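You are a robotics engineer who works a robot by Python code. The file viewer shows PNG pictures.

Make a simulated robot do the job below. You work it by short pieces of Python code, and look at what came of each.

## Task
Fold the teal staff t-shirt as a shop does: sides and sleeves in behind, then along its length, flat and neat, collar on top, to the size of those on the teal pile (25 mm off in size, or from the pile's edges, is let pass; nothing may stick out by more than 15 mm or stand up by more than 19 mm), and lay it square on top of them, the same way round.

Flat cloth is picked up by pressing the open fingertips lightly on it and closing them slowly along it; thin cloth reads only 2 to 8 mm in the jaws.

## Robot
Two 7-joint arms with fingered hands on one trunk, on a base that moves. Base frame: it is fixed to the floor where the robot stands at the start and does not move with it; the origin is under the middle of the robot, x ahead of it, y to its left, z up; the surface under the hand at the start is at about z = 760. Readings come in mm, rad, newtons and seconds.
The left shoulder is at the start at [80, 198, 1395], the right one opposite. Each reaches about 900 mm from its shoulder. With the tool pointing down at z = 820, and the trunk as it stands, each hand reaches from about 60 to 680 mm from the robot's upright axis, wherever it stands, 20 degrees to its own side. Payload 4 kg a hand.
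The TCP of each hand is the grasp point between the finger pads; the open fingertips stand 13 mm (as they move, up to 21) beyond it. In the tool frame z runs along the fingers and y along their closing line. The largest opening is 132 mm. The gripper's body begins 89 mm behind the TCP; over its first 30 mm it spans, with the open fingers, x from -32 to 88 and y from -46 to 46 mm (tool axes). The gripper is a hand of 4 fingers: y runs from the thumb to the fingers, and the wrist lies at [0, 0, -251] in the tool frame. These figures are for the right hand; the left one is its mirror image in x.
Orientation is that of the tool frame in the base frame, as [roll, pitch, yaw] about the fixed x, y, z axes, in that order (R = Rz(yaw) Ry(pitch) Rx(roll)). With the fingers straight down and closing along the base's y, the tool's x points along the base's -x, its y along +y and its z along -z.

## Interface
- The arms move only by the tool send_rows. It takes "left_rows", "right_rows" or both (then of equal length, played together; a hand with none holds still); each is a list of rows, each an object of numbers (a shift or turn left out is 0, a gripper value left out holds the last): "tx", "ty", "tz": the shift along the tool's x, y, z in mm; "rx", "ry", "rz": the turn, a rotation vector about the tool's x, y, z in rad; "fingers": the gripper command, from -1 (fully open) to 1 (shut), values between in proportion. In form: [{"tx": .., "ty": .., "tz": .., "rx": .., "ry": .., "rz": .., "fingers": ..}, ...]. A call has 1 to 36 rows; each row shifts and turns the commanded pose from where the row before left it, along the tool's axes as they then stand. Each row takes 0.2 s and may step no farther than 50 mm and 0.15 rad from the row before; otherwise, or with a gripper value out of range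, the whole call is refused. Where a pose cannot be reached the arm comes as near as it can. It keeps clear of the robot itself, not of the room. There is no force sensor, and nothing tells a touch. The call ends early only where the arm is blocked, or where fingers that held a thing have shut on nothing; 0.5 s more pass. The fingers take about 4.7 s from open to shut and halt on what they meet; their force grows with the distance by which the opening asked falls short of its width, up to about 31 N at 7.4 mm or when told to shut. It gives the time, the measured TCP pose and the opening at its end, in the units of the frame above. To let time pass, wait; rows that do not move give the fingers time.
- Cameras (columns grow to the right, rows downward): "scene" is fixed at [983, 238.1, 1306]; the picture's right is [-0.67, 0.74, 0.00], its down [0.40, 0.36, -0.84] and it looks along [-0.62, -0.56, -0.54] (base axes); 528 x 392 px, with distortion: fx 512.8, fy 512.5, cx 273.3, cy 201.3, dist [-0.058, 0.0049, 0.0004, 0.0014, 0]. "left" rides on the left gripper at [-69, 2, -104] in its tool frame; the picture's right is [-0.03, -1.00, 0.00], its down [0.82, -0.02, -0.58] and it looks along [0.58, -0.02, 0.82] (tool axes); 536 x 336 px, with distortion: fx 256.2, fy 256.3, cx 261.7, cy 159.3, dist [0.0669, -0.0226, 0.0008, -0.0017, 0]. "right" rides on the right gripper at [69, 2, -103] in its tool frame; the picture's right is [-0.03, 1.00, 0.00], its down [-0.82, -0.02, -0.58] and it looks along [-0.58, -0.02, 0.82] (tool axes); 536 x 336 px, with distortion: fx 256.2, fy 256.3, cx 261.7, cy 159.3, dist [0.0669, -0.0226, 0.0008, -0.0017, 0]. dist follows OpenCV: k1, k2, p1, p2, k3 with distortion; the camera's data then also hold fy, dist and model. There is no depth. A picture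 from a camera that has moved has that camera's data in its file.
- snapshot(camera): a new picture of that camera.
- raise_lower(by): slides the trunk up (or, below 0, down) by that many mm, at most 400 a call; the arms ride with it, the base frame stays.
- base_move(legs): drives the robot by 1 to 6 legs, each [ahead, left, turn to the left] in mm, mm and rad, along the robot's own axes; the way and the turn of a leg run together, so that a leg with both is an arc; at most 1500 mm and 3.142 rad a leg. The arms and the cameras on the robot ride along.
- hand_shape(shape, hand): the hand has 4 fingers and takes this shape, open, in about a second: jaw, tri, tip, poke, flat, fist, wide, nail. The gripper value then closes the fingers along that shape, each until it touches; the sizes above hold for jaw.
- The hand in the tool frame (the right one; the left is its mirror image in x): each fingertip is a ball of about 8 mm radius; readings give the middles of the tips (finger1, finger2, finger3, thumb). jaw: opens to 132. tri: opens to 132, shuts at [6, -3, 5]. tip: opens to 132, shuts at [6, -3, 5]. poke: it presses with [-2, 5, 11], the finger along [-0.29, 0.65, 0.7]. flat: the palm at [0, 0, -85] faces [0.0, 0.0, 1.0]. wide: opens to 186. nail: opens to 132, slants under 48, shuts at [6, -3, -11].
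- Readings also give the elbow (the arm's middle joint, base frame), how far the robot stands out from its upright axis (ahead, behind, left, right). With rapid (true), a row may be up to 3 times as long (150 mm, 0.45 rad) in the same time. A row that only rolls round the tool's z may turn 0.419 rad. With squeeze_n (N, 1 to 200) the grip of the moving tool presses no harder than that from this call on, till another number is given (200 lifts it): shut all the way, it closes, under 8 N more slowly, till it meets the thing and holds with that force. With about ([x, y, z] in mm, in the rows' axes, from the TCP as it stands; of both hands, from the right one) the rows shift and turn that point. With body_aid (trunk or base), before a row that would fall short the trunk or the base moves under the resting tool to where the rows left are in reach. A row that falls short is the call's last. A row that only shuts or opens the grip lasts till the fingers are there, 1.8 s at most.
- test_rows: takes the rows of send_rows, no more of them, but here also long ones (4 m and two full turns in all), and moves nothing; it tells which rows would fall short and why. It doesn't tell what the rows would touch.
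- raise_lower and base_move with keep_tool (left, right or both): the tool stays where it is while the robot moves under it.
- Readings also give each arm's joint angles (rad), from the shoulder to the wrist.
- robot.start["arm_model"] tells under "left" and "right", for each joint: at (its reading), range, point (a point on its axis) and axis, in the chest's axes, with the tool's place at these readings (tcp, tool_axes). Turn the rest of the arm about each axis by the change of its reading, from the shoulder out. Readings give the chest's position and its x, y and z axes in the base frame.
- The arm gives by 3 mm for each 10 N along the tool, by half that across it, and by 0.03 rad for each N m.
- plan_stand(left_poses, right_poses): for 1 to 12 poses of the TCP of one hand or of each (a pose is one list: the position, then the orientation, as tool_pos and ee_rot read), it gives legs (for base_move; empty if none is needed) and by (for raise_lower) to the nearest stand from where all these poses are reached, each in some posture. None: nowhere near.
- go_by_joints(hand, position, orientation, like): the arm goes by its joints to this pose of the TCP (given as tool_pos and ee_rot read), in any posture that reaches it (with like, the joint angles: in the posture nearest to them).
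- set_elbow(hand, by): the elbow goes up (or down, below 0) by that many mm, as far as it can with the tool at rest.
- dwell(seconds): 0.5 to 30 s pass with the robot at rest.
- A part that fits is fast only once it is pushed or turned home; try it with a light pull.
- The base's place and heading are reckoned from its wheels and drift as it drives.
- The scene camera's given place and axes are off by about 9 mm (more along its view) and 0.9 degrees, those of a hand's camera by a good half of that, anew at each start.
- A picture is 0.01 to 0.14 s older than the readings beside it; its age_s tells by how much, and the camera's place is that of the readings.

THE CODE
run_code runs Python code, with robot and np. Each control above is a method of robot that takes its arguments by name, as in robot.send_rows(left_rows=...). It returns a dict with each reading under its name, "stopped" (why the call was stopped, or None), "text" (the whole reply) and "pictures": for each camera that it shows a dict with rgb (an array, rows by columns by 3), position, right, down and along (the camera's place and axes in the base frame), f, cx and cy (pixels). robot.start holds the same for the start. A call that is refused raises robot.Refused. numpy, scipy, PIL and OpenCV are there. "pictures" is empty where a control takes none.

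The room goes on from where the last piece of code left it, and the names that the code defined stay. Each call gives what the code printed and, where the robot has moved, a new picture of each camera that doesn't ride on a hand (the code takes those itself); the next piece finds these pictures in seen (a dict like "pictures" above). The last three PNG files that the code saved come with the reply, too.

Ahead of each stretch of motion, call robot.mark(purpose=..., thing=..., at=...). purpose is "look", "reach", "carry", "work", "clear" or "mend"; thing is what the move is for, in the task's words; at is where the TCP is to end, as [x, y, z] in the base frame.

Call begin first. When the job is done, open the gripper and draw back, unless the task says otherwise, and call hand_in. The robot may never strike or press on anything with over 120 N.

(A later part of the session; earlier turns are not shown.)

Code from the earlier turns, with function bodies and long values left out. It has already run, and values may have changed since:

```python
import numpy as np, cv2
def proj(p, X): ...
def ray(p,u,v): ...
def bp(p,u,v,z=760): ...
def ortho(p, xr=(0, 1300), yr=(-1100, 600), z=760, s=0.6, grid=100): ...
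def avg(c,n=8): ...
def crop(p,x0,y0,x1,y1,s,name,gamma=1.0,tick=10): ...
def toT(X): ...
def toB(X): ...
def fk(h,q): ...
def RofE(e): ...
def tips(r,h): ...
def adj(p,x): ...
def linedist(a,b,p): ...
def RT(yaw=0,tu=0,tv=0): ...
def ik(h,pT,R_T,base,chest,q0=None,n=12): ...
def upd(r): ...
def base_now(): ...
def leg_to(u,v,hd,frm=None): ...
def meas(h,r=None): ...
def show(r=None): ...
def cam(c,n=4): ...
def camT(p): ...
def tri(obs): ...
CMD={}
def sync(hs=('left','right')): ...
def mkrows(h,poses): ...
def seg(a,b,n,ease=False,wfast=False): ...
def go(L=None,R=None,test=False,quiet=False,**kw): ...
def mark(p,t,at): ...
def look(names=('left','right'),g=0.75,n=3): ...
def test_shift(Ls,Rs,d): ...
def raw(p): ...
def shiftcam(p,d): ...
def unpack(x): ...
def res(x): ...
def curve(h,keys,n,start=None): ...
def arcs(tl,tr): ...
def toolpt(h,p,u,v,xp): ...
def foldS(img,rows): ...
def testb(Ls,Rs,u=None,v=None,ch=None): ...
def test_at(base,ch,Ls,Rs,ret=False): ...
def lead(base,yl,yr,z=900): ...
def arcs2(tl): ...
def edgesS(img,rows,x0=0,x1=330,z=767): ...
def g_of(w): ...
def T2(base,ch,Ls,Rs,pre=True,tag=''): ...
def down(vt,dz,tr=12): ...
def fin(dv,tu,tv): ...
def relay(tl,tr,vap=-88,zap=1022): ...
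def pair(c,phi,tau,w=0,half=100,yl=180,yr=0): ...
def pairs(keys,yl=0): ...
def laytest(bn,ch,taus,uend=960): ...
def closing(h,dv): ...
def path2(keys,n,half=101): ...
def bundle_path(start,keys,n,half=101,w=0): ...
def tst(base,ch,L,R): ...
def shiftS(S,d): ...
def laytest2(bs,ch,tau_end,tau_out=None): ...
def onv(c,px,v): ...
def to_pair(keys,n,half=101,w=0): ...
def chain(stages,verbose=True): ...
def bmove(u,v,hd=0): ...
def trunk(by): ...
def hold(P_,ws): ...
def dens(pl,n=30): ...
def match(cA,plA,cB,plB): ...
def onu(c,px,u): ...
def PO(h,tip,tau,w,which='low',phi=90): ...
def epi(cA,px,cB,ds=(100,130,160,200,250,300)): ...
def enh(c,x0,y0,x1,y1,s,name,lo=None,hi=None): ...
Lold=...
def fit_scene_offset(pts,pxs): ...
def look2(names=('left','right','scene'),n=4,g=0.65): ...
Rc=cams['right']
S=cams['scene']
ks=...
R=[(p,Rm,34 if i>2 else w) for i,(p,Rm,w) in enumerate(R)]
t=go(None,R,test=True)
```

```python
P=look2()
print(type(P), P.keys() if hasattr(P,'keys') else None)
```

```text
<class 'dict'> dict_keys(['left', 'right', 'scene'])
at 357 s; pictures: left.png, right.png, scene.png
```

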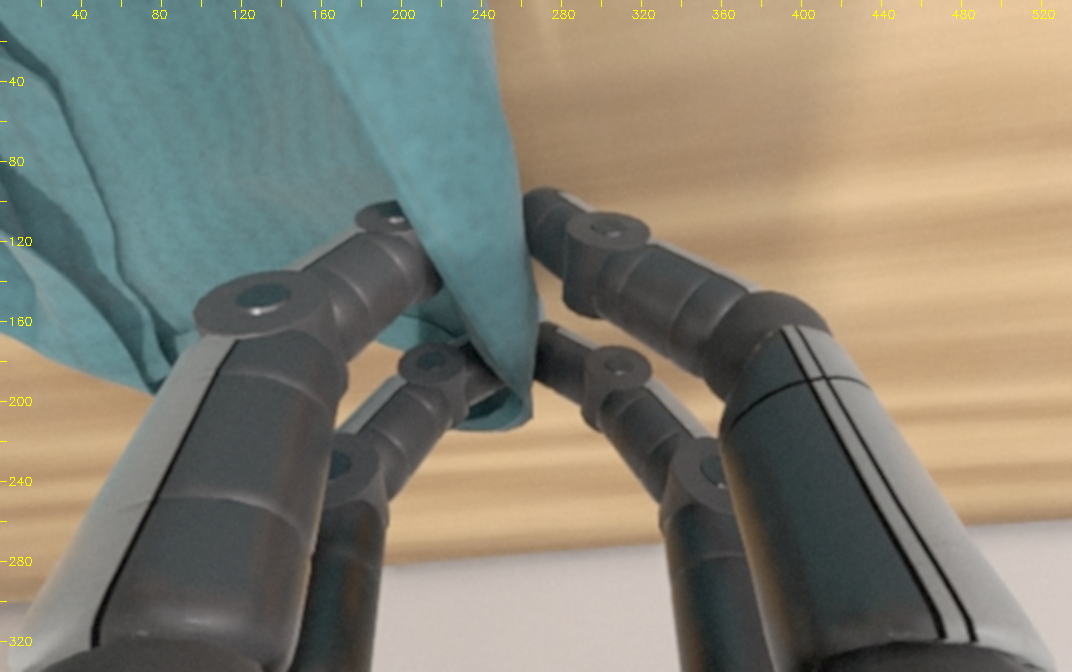

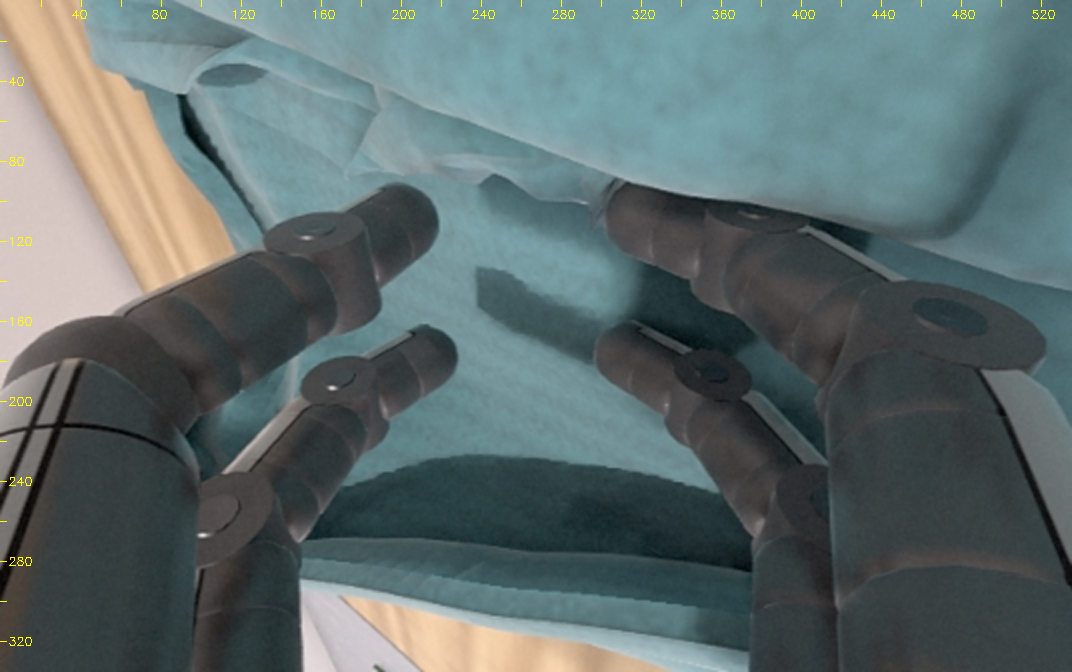

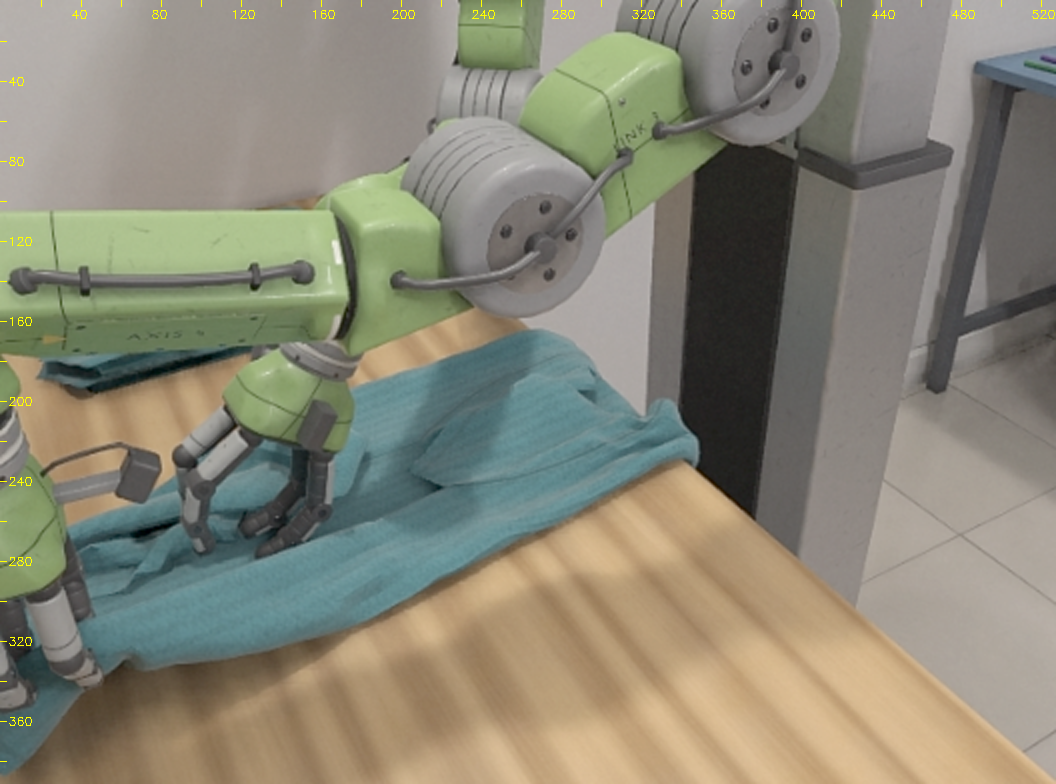

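```python
enh(P['right'],130,10,400,190,4,'a.png')
enh(P['scene'],0,200,200,340,5,'b.png')
c=P['right']
print({k:(np.round(v,2) if k!='rgb' else None) for k,v in c.items() if k in('position','right','down','along')})
for px in [(175,86),(200,85),(240,88),(260,98),(295,101),(300,110),(186,52),(205,60),(250,75)]:
    print(px,[np.round(toT(bp(c,*px,z=z))) for z in (768,775,782)])
```

```text
{'position': array([ 732.6, -219.7,  872.2]), 'right': array([-0.8,  0. , -0.6]), 'down': array([-0.3,  0.8,  0.5]), 'along': array([ 0.5,  0.6, -0.7])}
(175, 86) [array([885., 107., 768.]), array([877., 100., 775.]), array([869.,  93., 782.])]
(200, 85) [array([863.,  94., 768.]), array([857.,  89., 775.]), array([850.,  83., 782.])]
(240, 88) [array([834.,  81., 768.]), array([830.,  76., 775.]), array([825.,  71., 782.])]
(260, 98) [array([821.,  80., 768.]), array([817.,  75., 775.]), array([814.,  70., 782.])]
(295, 101) [array([802.,  71., 768.]), array([800.,  67., 775.]), array([797.,  63., 782.])]
(300, 110) [array([798.,  74., 768.]), array([796.,  69., 775.]), array([794.,  65., 782.])]
(186, 52) [array([875.,  79., 768.]), array([868.,  75., 775.]), array([860.,  70., 782.])]
(205, 60) [array([861.,  77., 768.]), array([854.,  73., 775.]), array([848.,  68., 782.])]
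(250, 75) [array([830.,  71., 768.]), array([826.,  67., 775.]), array([821.,  63., 782.])]
at 357 s; pictures: a.png, b.png
```

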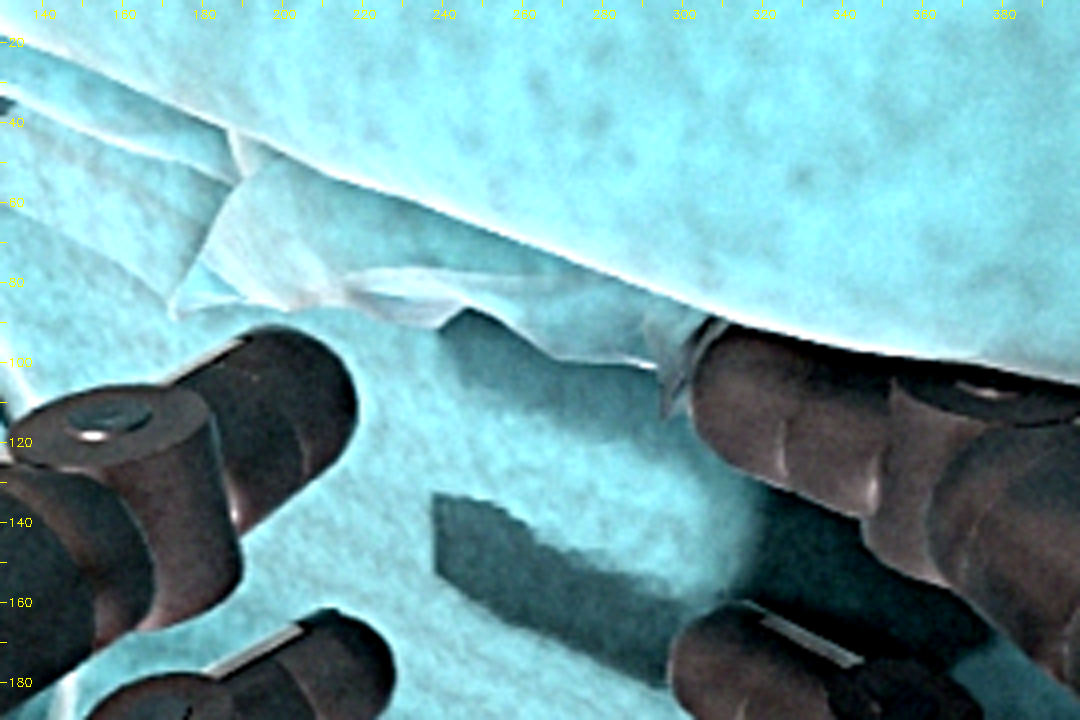

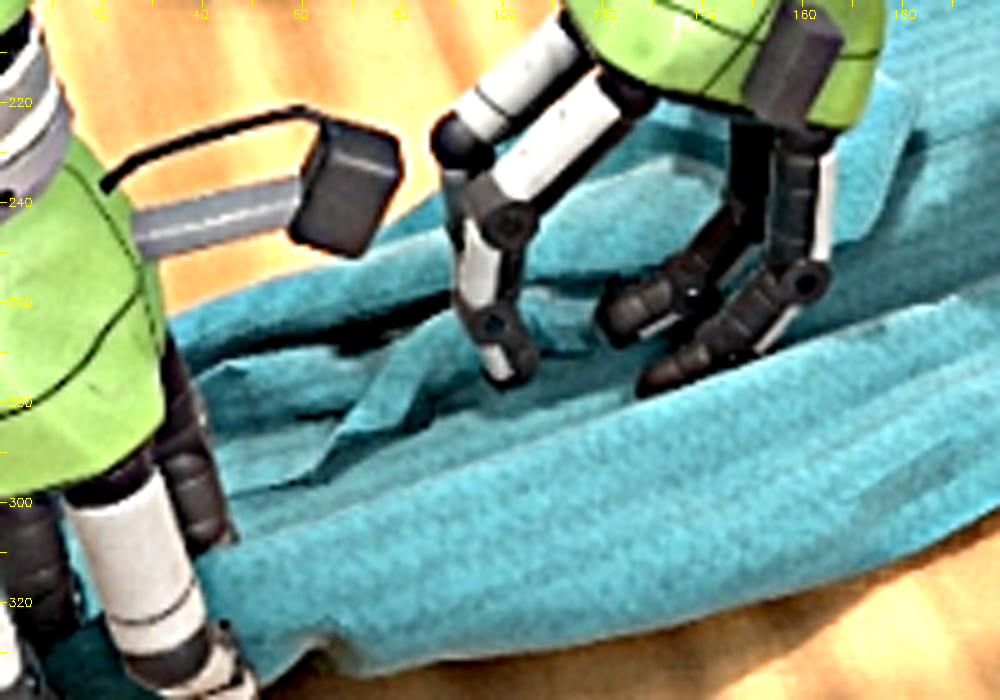

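```python
for px in [(175,86),(200,85),(240,88),(260,98),(295,101),(300,110),(186,52),(205,60),(250,75),(310,92)]:
    print(px,[np.round(bp(c,*px,z=z)) for z in (768,775,782)])
# project tips
p,R,w=CMD['right']
print(np.round(p,1),w)
for t in [[18,25,5],[18,-25,5],[-18,25,5],[-18,-25,5],[18,8,5],[18,0,5]]:
    q=p+R@np.array(t,float)
    d=q-c['position']; x=d@c['right']/(d@c['along']); y=d@c['down']/(d@c['along'])
    print(t,np.round(q),round(261.7+256*x),round(159.3+256*y))
s=P['scene']
for px in [(118,268),(105,270),(97,258),(65,292),(80,285),(75,272)]:
    print(px,[np.round(bp(s,*px,z=z)) for z in (768,775,782)])
```

```text
(175, 86) [array([ 877., -161.,  768.]), array([ 867., -165.,  775.]), array([ 857., -169.,  782.])]
(200, 85) [array([ 852., -167.,  768.]), array([ 844., -170.,  775.]), array([ 836., -174.,  782.])]
(240, 88) [array([ 821., -171.,  768.]), array([ 815., -174.,  775.]), array([ 809., -177.,  782.])]
(260, 98) [array([ 808., -168.,  768.]), array([ 803., -171.,  775.]), array([ 798., -175.,  782.])]
(295, 101) [array([ 787., -171.,  768.]), array([ 783., -174.,  775.]), array([ 780., -177.,  782.])]
(300, 110) [array([ 784., -167.,  768.]), array([ 781., -170.,  775.]), array([ 777., -174.,  782.])]
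(186, 52) [array([ 859., -184.,  768.]), array([ 851., -187.,  775.]), array([ 842., -189.,  782.])]
(205, 60) [array([ 845., -182.,  768.]), array([ 837., -185.,  775.]), array([ 830., -187.,  782.])]
(250, 75) [array([ 814., -179.,  768.]), array([ 808., -182.,  775.]), array([ 803., -184.,  782.])]
(310, 92) [array([ 780., -177.,  768.]), array([ 777., -180.,  775.]), array([ 773., -182.,  782.])]
[ 789.6 -156.   792.4] 34
[18, 25, 5] [ 772. -174.  774.] 319 106
[18, -25, 5] [ 813. -174.  803.] 204 109
[-18, 25, 5] [ 772. -138.  774.] 312 172
[-18, -25, 5] [ 813. -138.  803.] 214 174
[18, 8, 5] [ 786. -174.  784.] 280 107
[18, 0, 5] [ 792. -174.  788.] 261 108
(118, 268) [array([ 784., -176.,  768.]), array([ 785., -167.,  775.]), array([ 787., -158.,  782.])]
(105, 270) [array([ 804., -181.,  768.]), array([ 805., -172.,  775.]), array([ 806., -164.,  782.])]
(97, 258) [array([ 808., -218.,  768.]), array([ 808., -208.,  775.]), array([ 809., -199.,  782.])]
(65, 292) [array([ 870., -161.,  768.]), array([ 870., -152.,  775.]), array([ 870., -144.,  782.])]
(80, 285) [array([ 846., -165.,  768.]), array([ 847., -157.,  775.]), array([ 847., -148.,  782.])]
(75, 272) [array([ 847., -200.,  768.]), array([ 847., -191.,  775.]), array([ 847., -182.,  782.])]
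at 357 s; pictures: none, as the robot has not moved
```

```python
mark('mend','teal staff t-shirt: right hem corner',[797,-162,781])
k=[(0.4,)+tuple(PO('right',[773,-162,775],-5,34,'low')),(1.0,)+tuple(PO('right',[789,-162,775],-5,0,'low'))]
print([ (np.round(x[1]),x[3]) for x in k])
Rr=curve('right',k,13)
Rr=Rr+[Rr[-1]]*2
t=go(None,Rr,test=True); print(t['text'][:200])
```

```text
[(array([ 797., -162.,  782.]), 34), (array([ 797., -162.,  781.]), 0)]
every row is in reach
right fingertips at the last pose, as now bent (base frame): [[684.0, -402.0, 773.0], [695.0, -367.0, 772.0], [742.0, -382.0, 777.0], [731.0, -416.0, 777.0]]
every row is in reach
right fingertips at the last pose, as now bent (base frame): [[684.0, -402.0, 773.0], [695.0, -367.0, 772.0], [742.0, -382.0, 777.0], [731.0, -416.0, 777.0]]
at 357 s; pictures: scene
```

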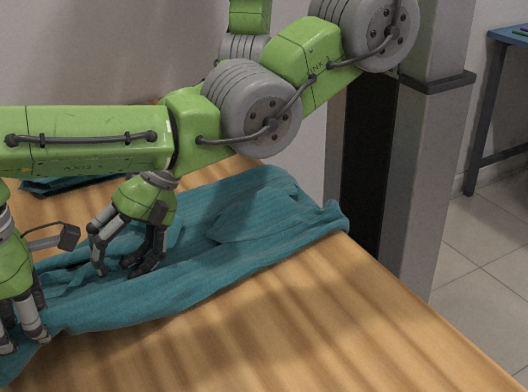

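```python
k=[(1.0,)+tuple(PO('right',[773,-162,775],-5,34,'low'))]
Rr=curve('right',k,6)
r=go(None,Rr)
P=look2(('right','scene'))
enh(P['right'],130,10,400,190,4,'a.png')
```

```text
t 358.3 stopped None base [ 337.7 -189.8   -1.1] chest 1304.6
  left [931.5 -21.4 843.5] z [  -0.    0. -100.] y [-17. -99.  -0.] w 0.0 tips [[-18.3, 9.9, 5.8], [18.0, 6.0, 6.4], [18.1, -5.1, 5.6], [-19.1, -3.3, 6.1]] q [-0.038, 0.307, 0.572, 0.911, 2.335, 2.241, 0.651]
  right [ 797.7 -161.7  782.5] z [   8.    0. -100.] y [-100.    0.   -8.] w 34.0 tips [[18.4, 25.0, 5.2], [-18.4, 24.9, 6.3], [-18.0, -24.6, 4.0], [18.3, -24.8, 5.2]] q [-0.578, -0.035, 0.632, 1.143, 2.41, 2.047, -0.133]
   err left [ 0.9 -0.  -0.7] [ 0.   0.1 -0. ]
   err right [0.2 0.3 0.3] [ 0.2  0.2 -0. ]
at 359 s; pictures: scene, right.png, scene.png, a.png
```

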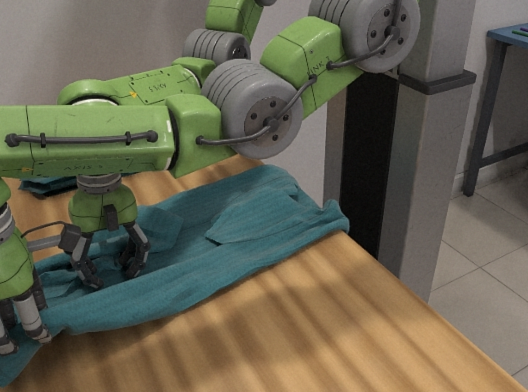

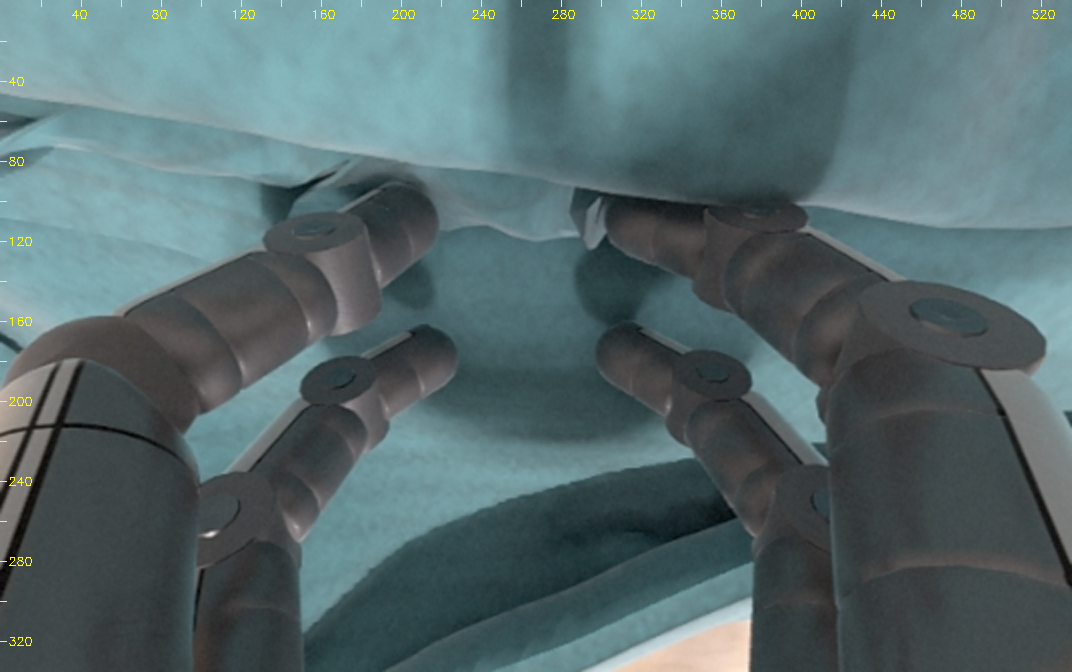

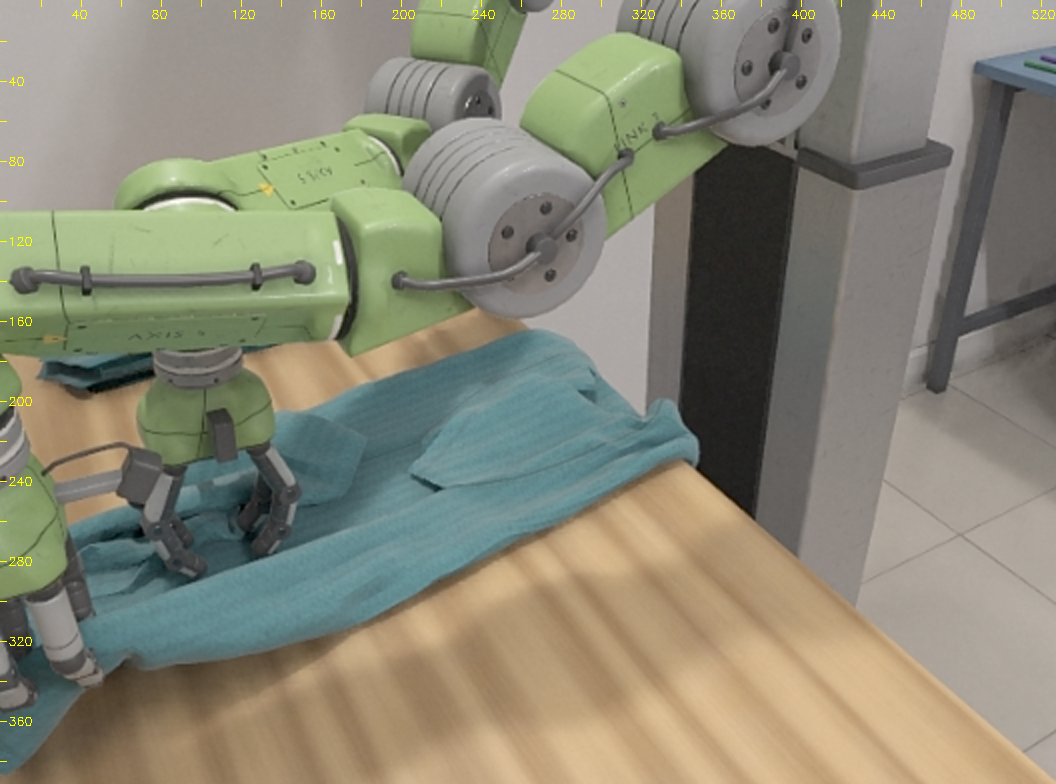

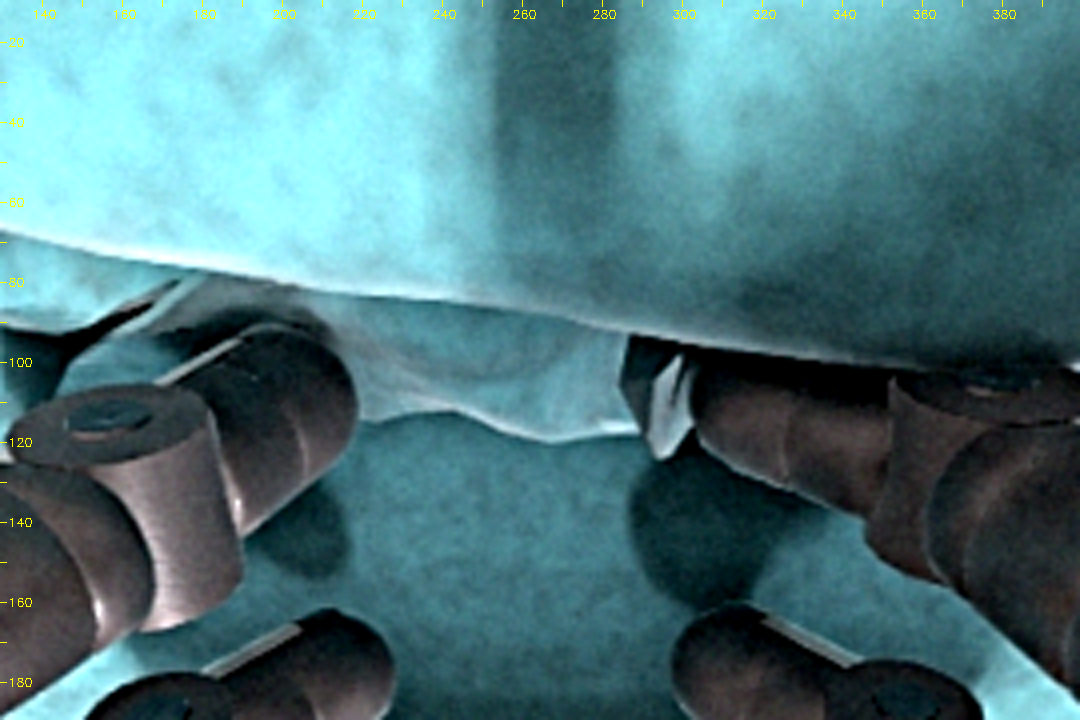

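```python
k=[(1.0,)+tuple(PO('right',[795,-161.5,775],-5,0,'low'))]
Rr=curve('right',k,8); Rr=Rr+[Rr[-1]]*2
r=go(None,Rr)
P0=look2(('right',))
enh(P0['right'],130,10,400,190,4,'a.png')
```

```text
t 361.7 stopped None base [ 337.7 -189.8   -1.1] chest 1304.6
  left [931.2 -21.5 843.8] z [   0.    0. -100.] y [-17. -99.  -0.] w 0.0 tips [[-18.3, 9.9, 5.8], [18.0, 6.0, 6.4], [18.1, -5.1, 5.6], [-19.1, -3.3, 6.1]] q [-0.038, 0.309, 0.572, 0.909, 2.335, 2.241, 0.651]
  right [ 802.5 -161.1  780.7] z [   9.    0. -100.] y [-100.    0.   -9.] w 12.9 tips [[18.0, 7.4, 2.2], [-18.2, 4.9, 1.2], [-18.3, -5.2, 0.4], [18.2, -7.8, 2.1]] q [-0.574, -0.014, 0.618, 1.127, 2.417, 2.032, -0.126]
   err left [ 0.6 -0.1 -0.4] [0. 0. 0.]
   err right [-0.   0.4  0. ] [ 0.2 -0.  -0.1]
at 362 s; pictures: scene, right.png, a.png
```

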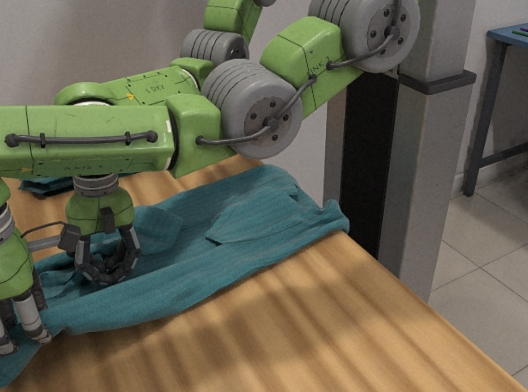

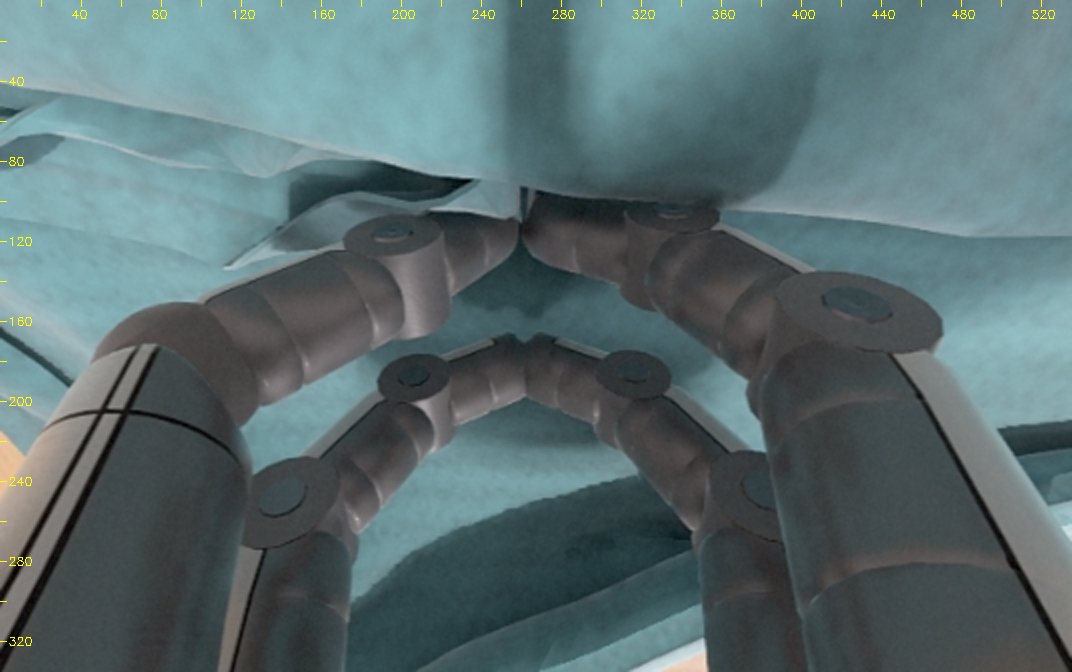

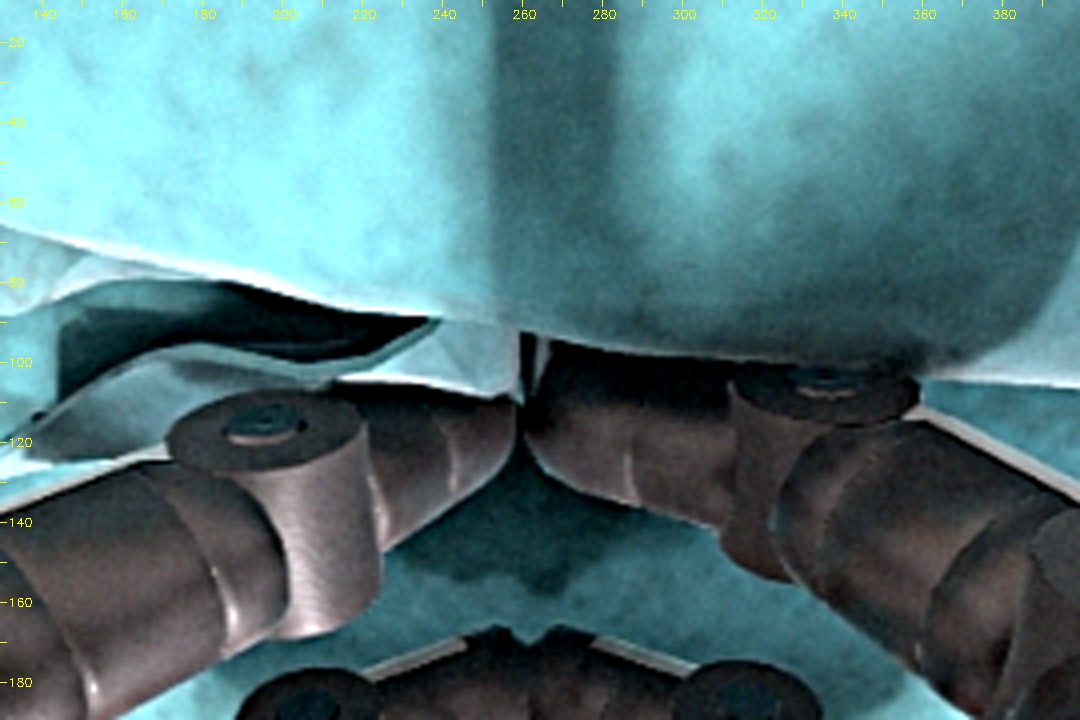

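```python
p,R,w=CMD['right']
k=[(0.4,p+np.array([8,10,14.]),R,0),(1.0,np.array([850,-155,835.]),R,0)]
Rr=curve('right',k,7)
r=go(None,Rr)
P=look2(('right','scene'))
```

```text
t 363.6 stopped None base [ 337.7 -189.8   -1.1] chest 1304.6
  left [931.5 -21.4 843.6] z [   0.    0. -100.] y [-17. -99.  -0.] w 0.0 tips [[-18.3, 9.9, 5.8], [18.0, 6.0, 6.4], [18.1, -5.1, 5.6], [-19.1, -3.3, 6.1]] q [-0.038, 0.307, 0.572, 0.911, 2.335, 2.241, 0.651]
  right [ 850.8 -155.1  834.5] z [   9.    0. -100.] y [-100.    0.   -9.] w 12.9 tips [[18.0, 7.4, 2.2], [-18.2, 4.9, 1.2], [-18.3, -5.2, 0.4], [18.2, -7.8, 2.1]] q [-0.531, 0.138, 0.667, 1.009, 2.351, 2.157, -0.243]
   err left [ 0.9 -0.  -0.6] [0. 0. 0.]
   err right [ 0.8 -0.1 -0.5] [ 0.2  0.1 -0.1]
at 364 s; pictures: scene, right.png, scene.png
```

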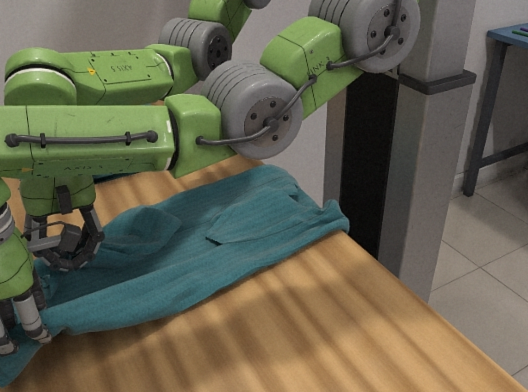

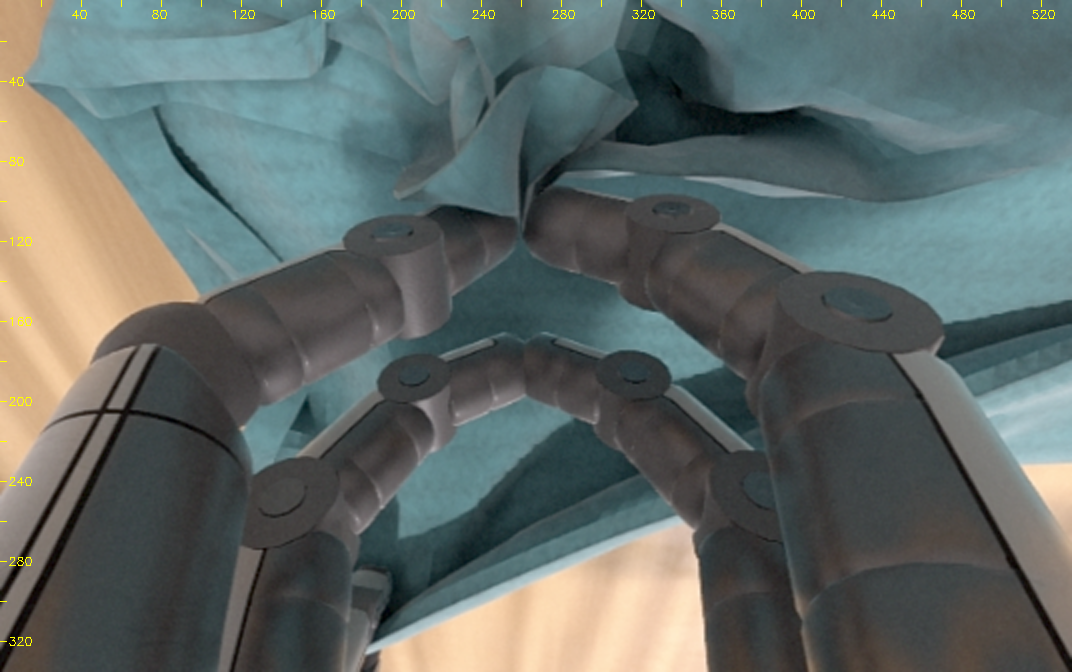

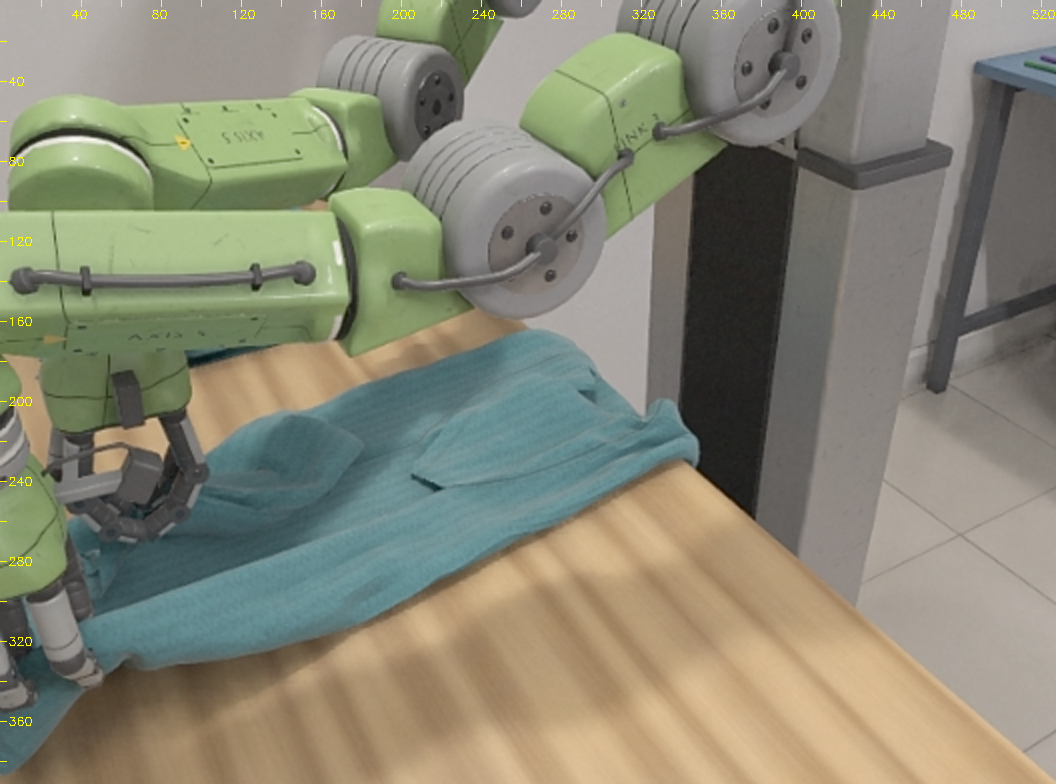

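```python
mark('mend','teal staff t-shirt: right hem corner',[910,-250,875])
p,R,w=CMD['right']
k=[(0.5,np.array([885,-185,868.]),R,0),(1.0,np.array([910,-250,875.]),R,0)]
Rr=curve('right',k,8)
r=go(None,Rr)
P=look2(('left','right','scene'))
```

```text
t 366.1 stopped None base [ 337.7 -189.8   -1.1] chest 1304.6
  left [931.3 -21.6 843.8] z [   0.    0. -100.] y [-17. -99.  -0.] w 0.0 tips [[-18.3, 9.9, 5.8], [18.0, 6.0, 6.4], [18.1, -5.1, 5.6], [-19.1, -3.3, 6.1]] q [-0.038, 0.305, 0.574, 0.911, 2.334, 2.243, 0.651]
  right [ 910.7 -250.1  875.2] z [   9.    0. -100.] y [-100.    0.   -9.] w 12.9 tips [[18.0, 7.4, 2.2], [-18.2, 4.9, 1.2], [-18.3, -5.2, 0.4], [18.2, -7.8, 2.1]] q [-0.3, 0.197, 0.742, 0.935, 2.318, 2.241, -0.524]
   err left [ 0.6 -0.3 -0.4] [0. 0. 0.]
   err right [ 0.7 -0.1  0.2] [ 0.3 -0.  -0. ]
at 368 s; pictures: scene, left.png, right.png, scene.png
```

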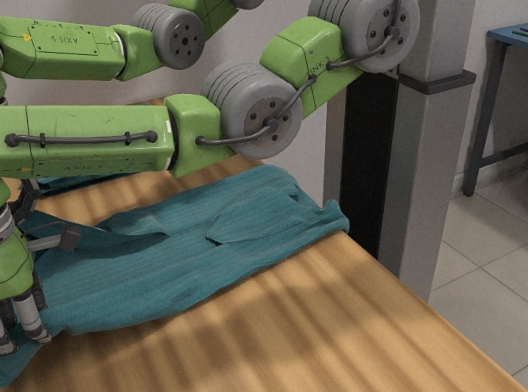

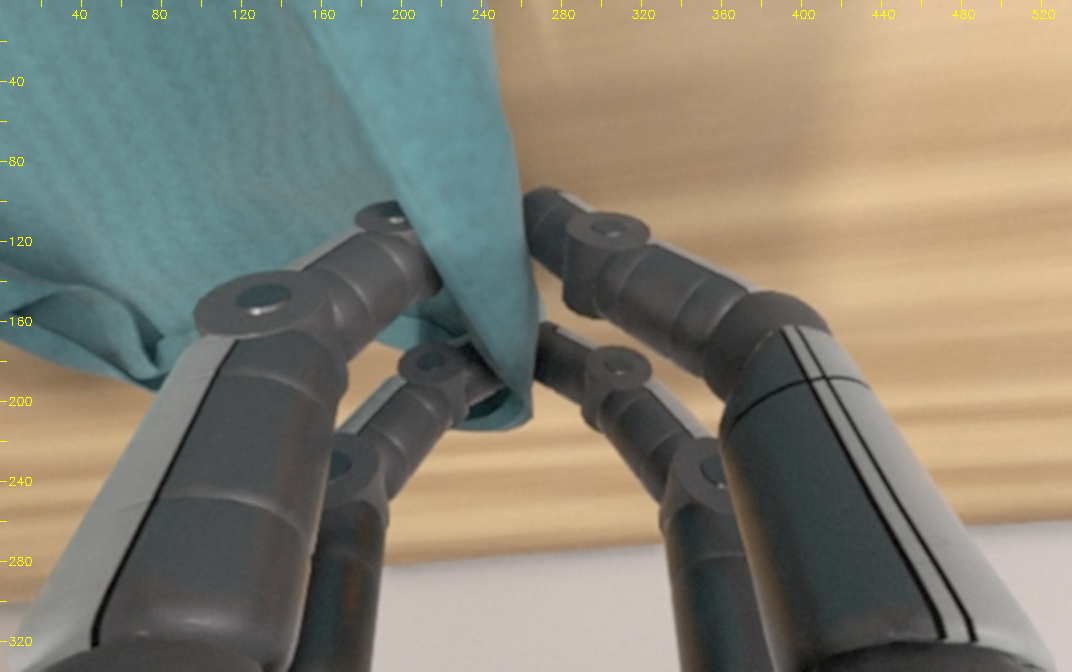

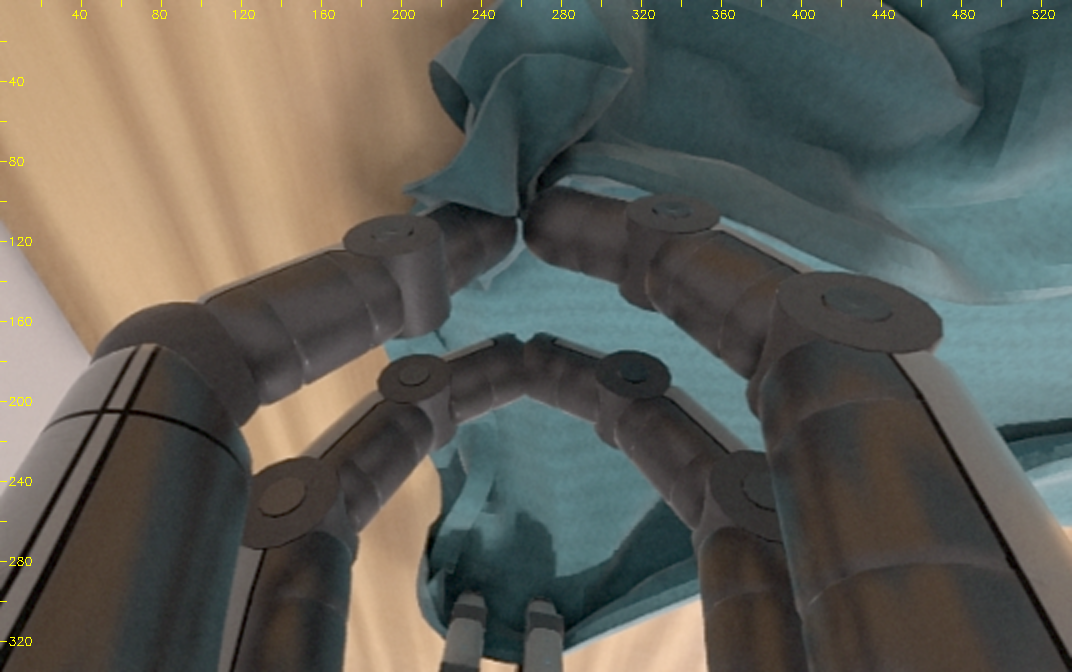

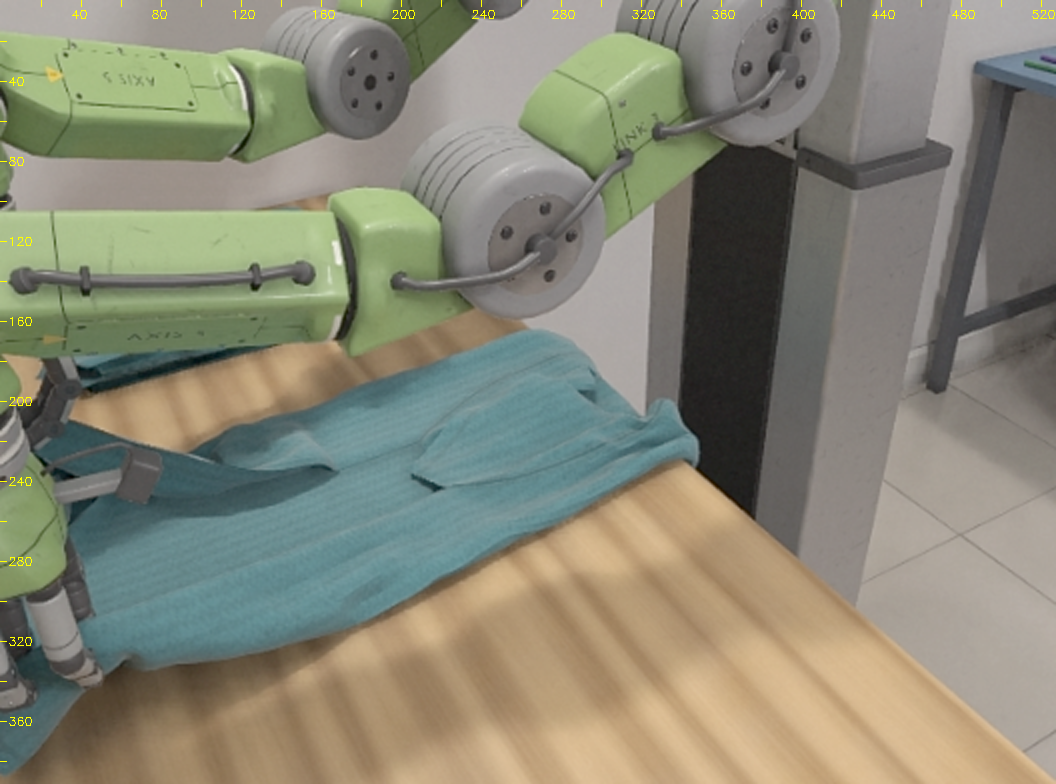

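```python
s=P['scene']
enh(s,0,150,260,340,4,'a.png')
for px in [(166,233),(150,215),(120,212),(100,226),(130,240),(205,237),(220,243),(300,255),(240,285),(160,318),(100,333),(200,186),(260,165),(290,175),(348,225)]:
    print(px,[np.round(bp(s,*px,z=z)) for z in (765,775)])
c=P['right']
enh(c,150,0,536,200,3,'b.png')
```

```text
(166, 233) [array([ 685., -230.,  765.]), array([ 688., -216.,  775.])]
(150, 215) [array([ 691., -298.,  765.]), array([ 695., -283.,  775.])]
(120, 212) [array([ 737., -336.,  765.]), array([ 739., -320.,  775.])]
(100, 226) [array([ 780., -310.,  765.]), array([ 782., -295.,  775.])]
(130, 240) [array([ 745., -242.,  765.]), array([ 748., -228.,  775.])]
(205, 237) [array([ 630., -185.,  765.]), array([ 635., -172.,  775.])]
(220, 243) [array([ 615., -157.,  765.]), array([ 620., -144.,  775.])]
(300, 255) [array([515., -61., 765.]), array([522., -51., 775.])]
(240, 285) [array([632., -46., 765.]), array([637., -36., 775.])]
(160, 318) [array([762., -42., 765.]), array([764., -32., 775.])]
(100, 333) [array([844., -56., 765.]), array([844., -46., 775.])]
(200, 186) [array([ 571., -345.,  765.]), array([ 577., -330.,  775.])]
(260, 165) [array([ 427., -360.,  765.]), array([ 436., -344.,  775.])]
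(290, 175) [array([ 394., -291.,  765.]), array([ 403., -277.,  775.])]
(348, 225) [array([397., -89., 765.]), array([406., -79., 775.])]
at 368 s; pictures: a.png, b.png
```

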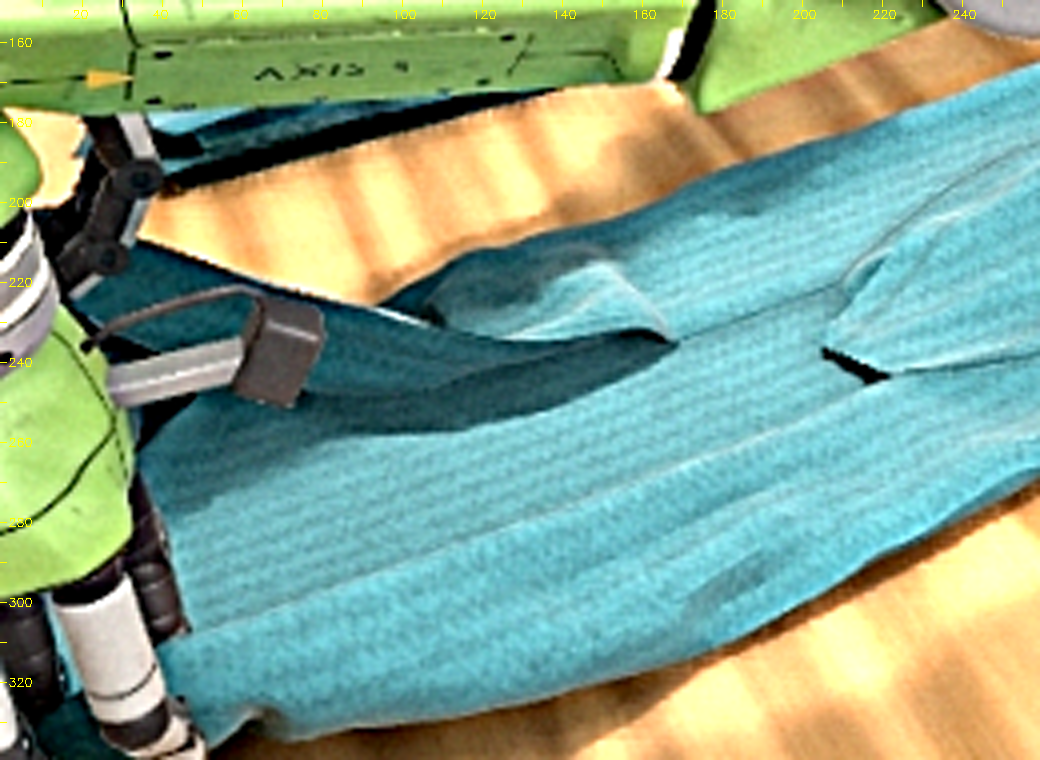

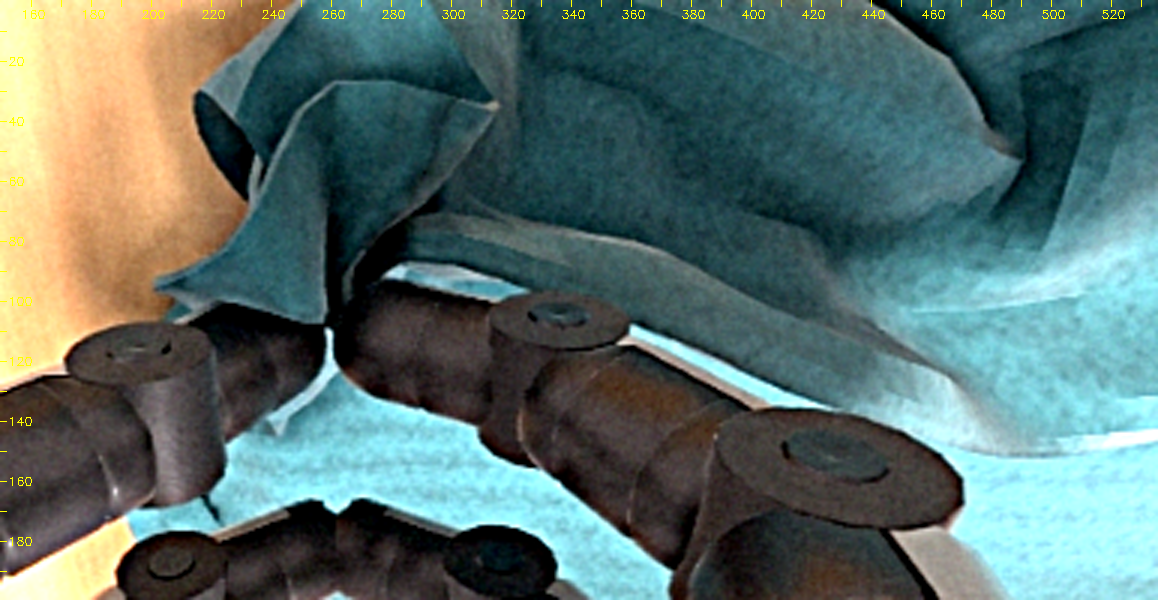

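```python
mark('mend','teal staff t-shirt: right hem corner',[930,-350,848])
p,R,w=CMD['right']
k=[(0.5,np.array([922,-305,868.]),R,0),(1.0,np.array([930,-350,848.]),R,0)]
Rr=curve('right',k,8)
r=go(None,Rr)
P=look2(('left','right','scene'))
```

```text
t 370.0 stopped None base [ 337.7 -189.8   -1.1] chest 1304.6
  left [931.2 -21.8 843.9] z [   0.    0. -100.] y [-17. -99.  -0.] w 0.0 tips [[-18.3, 9.9, 5.8], [18.0, 6.0, 6.4], [18.1, -5.1, 5.6], [-19.1, -3.3, 6.1]] q [-0.038, 0.305, 0.574, 0.913, 2.334, 2.243, 0.649]
  right [ 930.6 -350.3  847.8] z [   9.    0. -100.] y [-100.    0.   -9.] w 12.9 tips [[18.0, 7.4, 2.2], [-18.2, 4.9, 1.2], [-18.3, -5.2, 0.4], [18.2, -7.8, 2.1]] q [-0.094, 0.209, 0.682, 0.916, 2.405, 2.129, -0.656]
   err left [ 0.6 -0.5 -0.3] [0. 0. 0.]
   err right [ 0.6 -0.3 -0.2] [ 0.3 -0.  -0.1]
at 371 s; pictures: scene, left.png, right.png, scene.png
```

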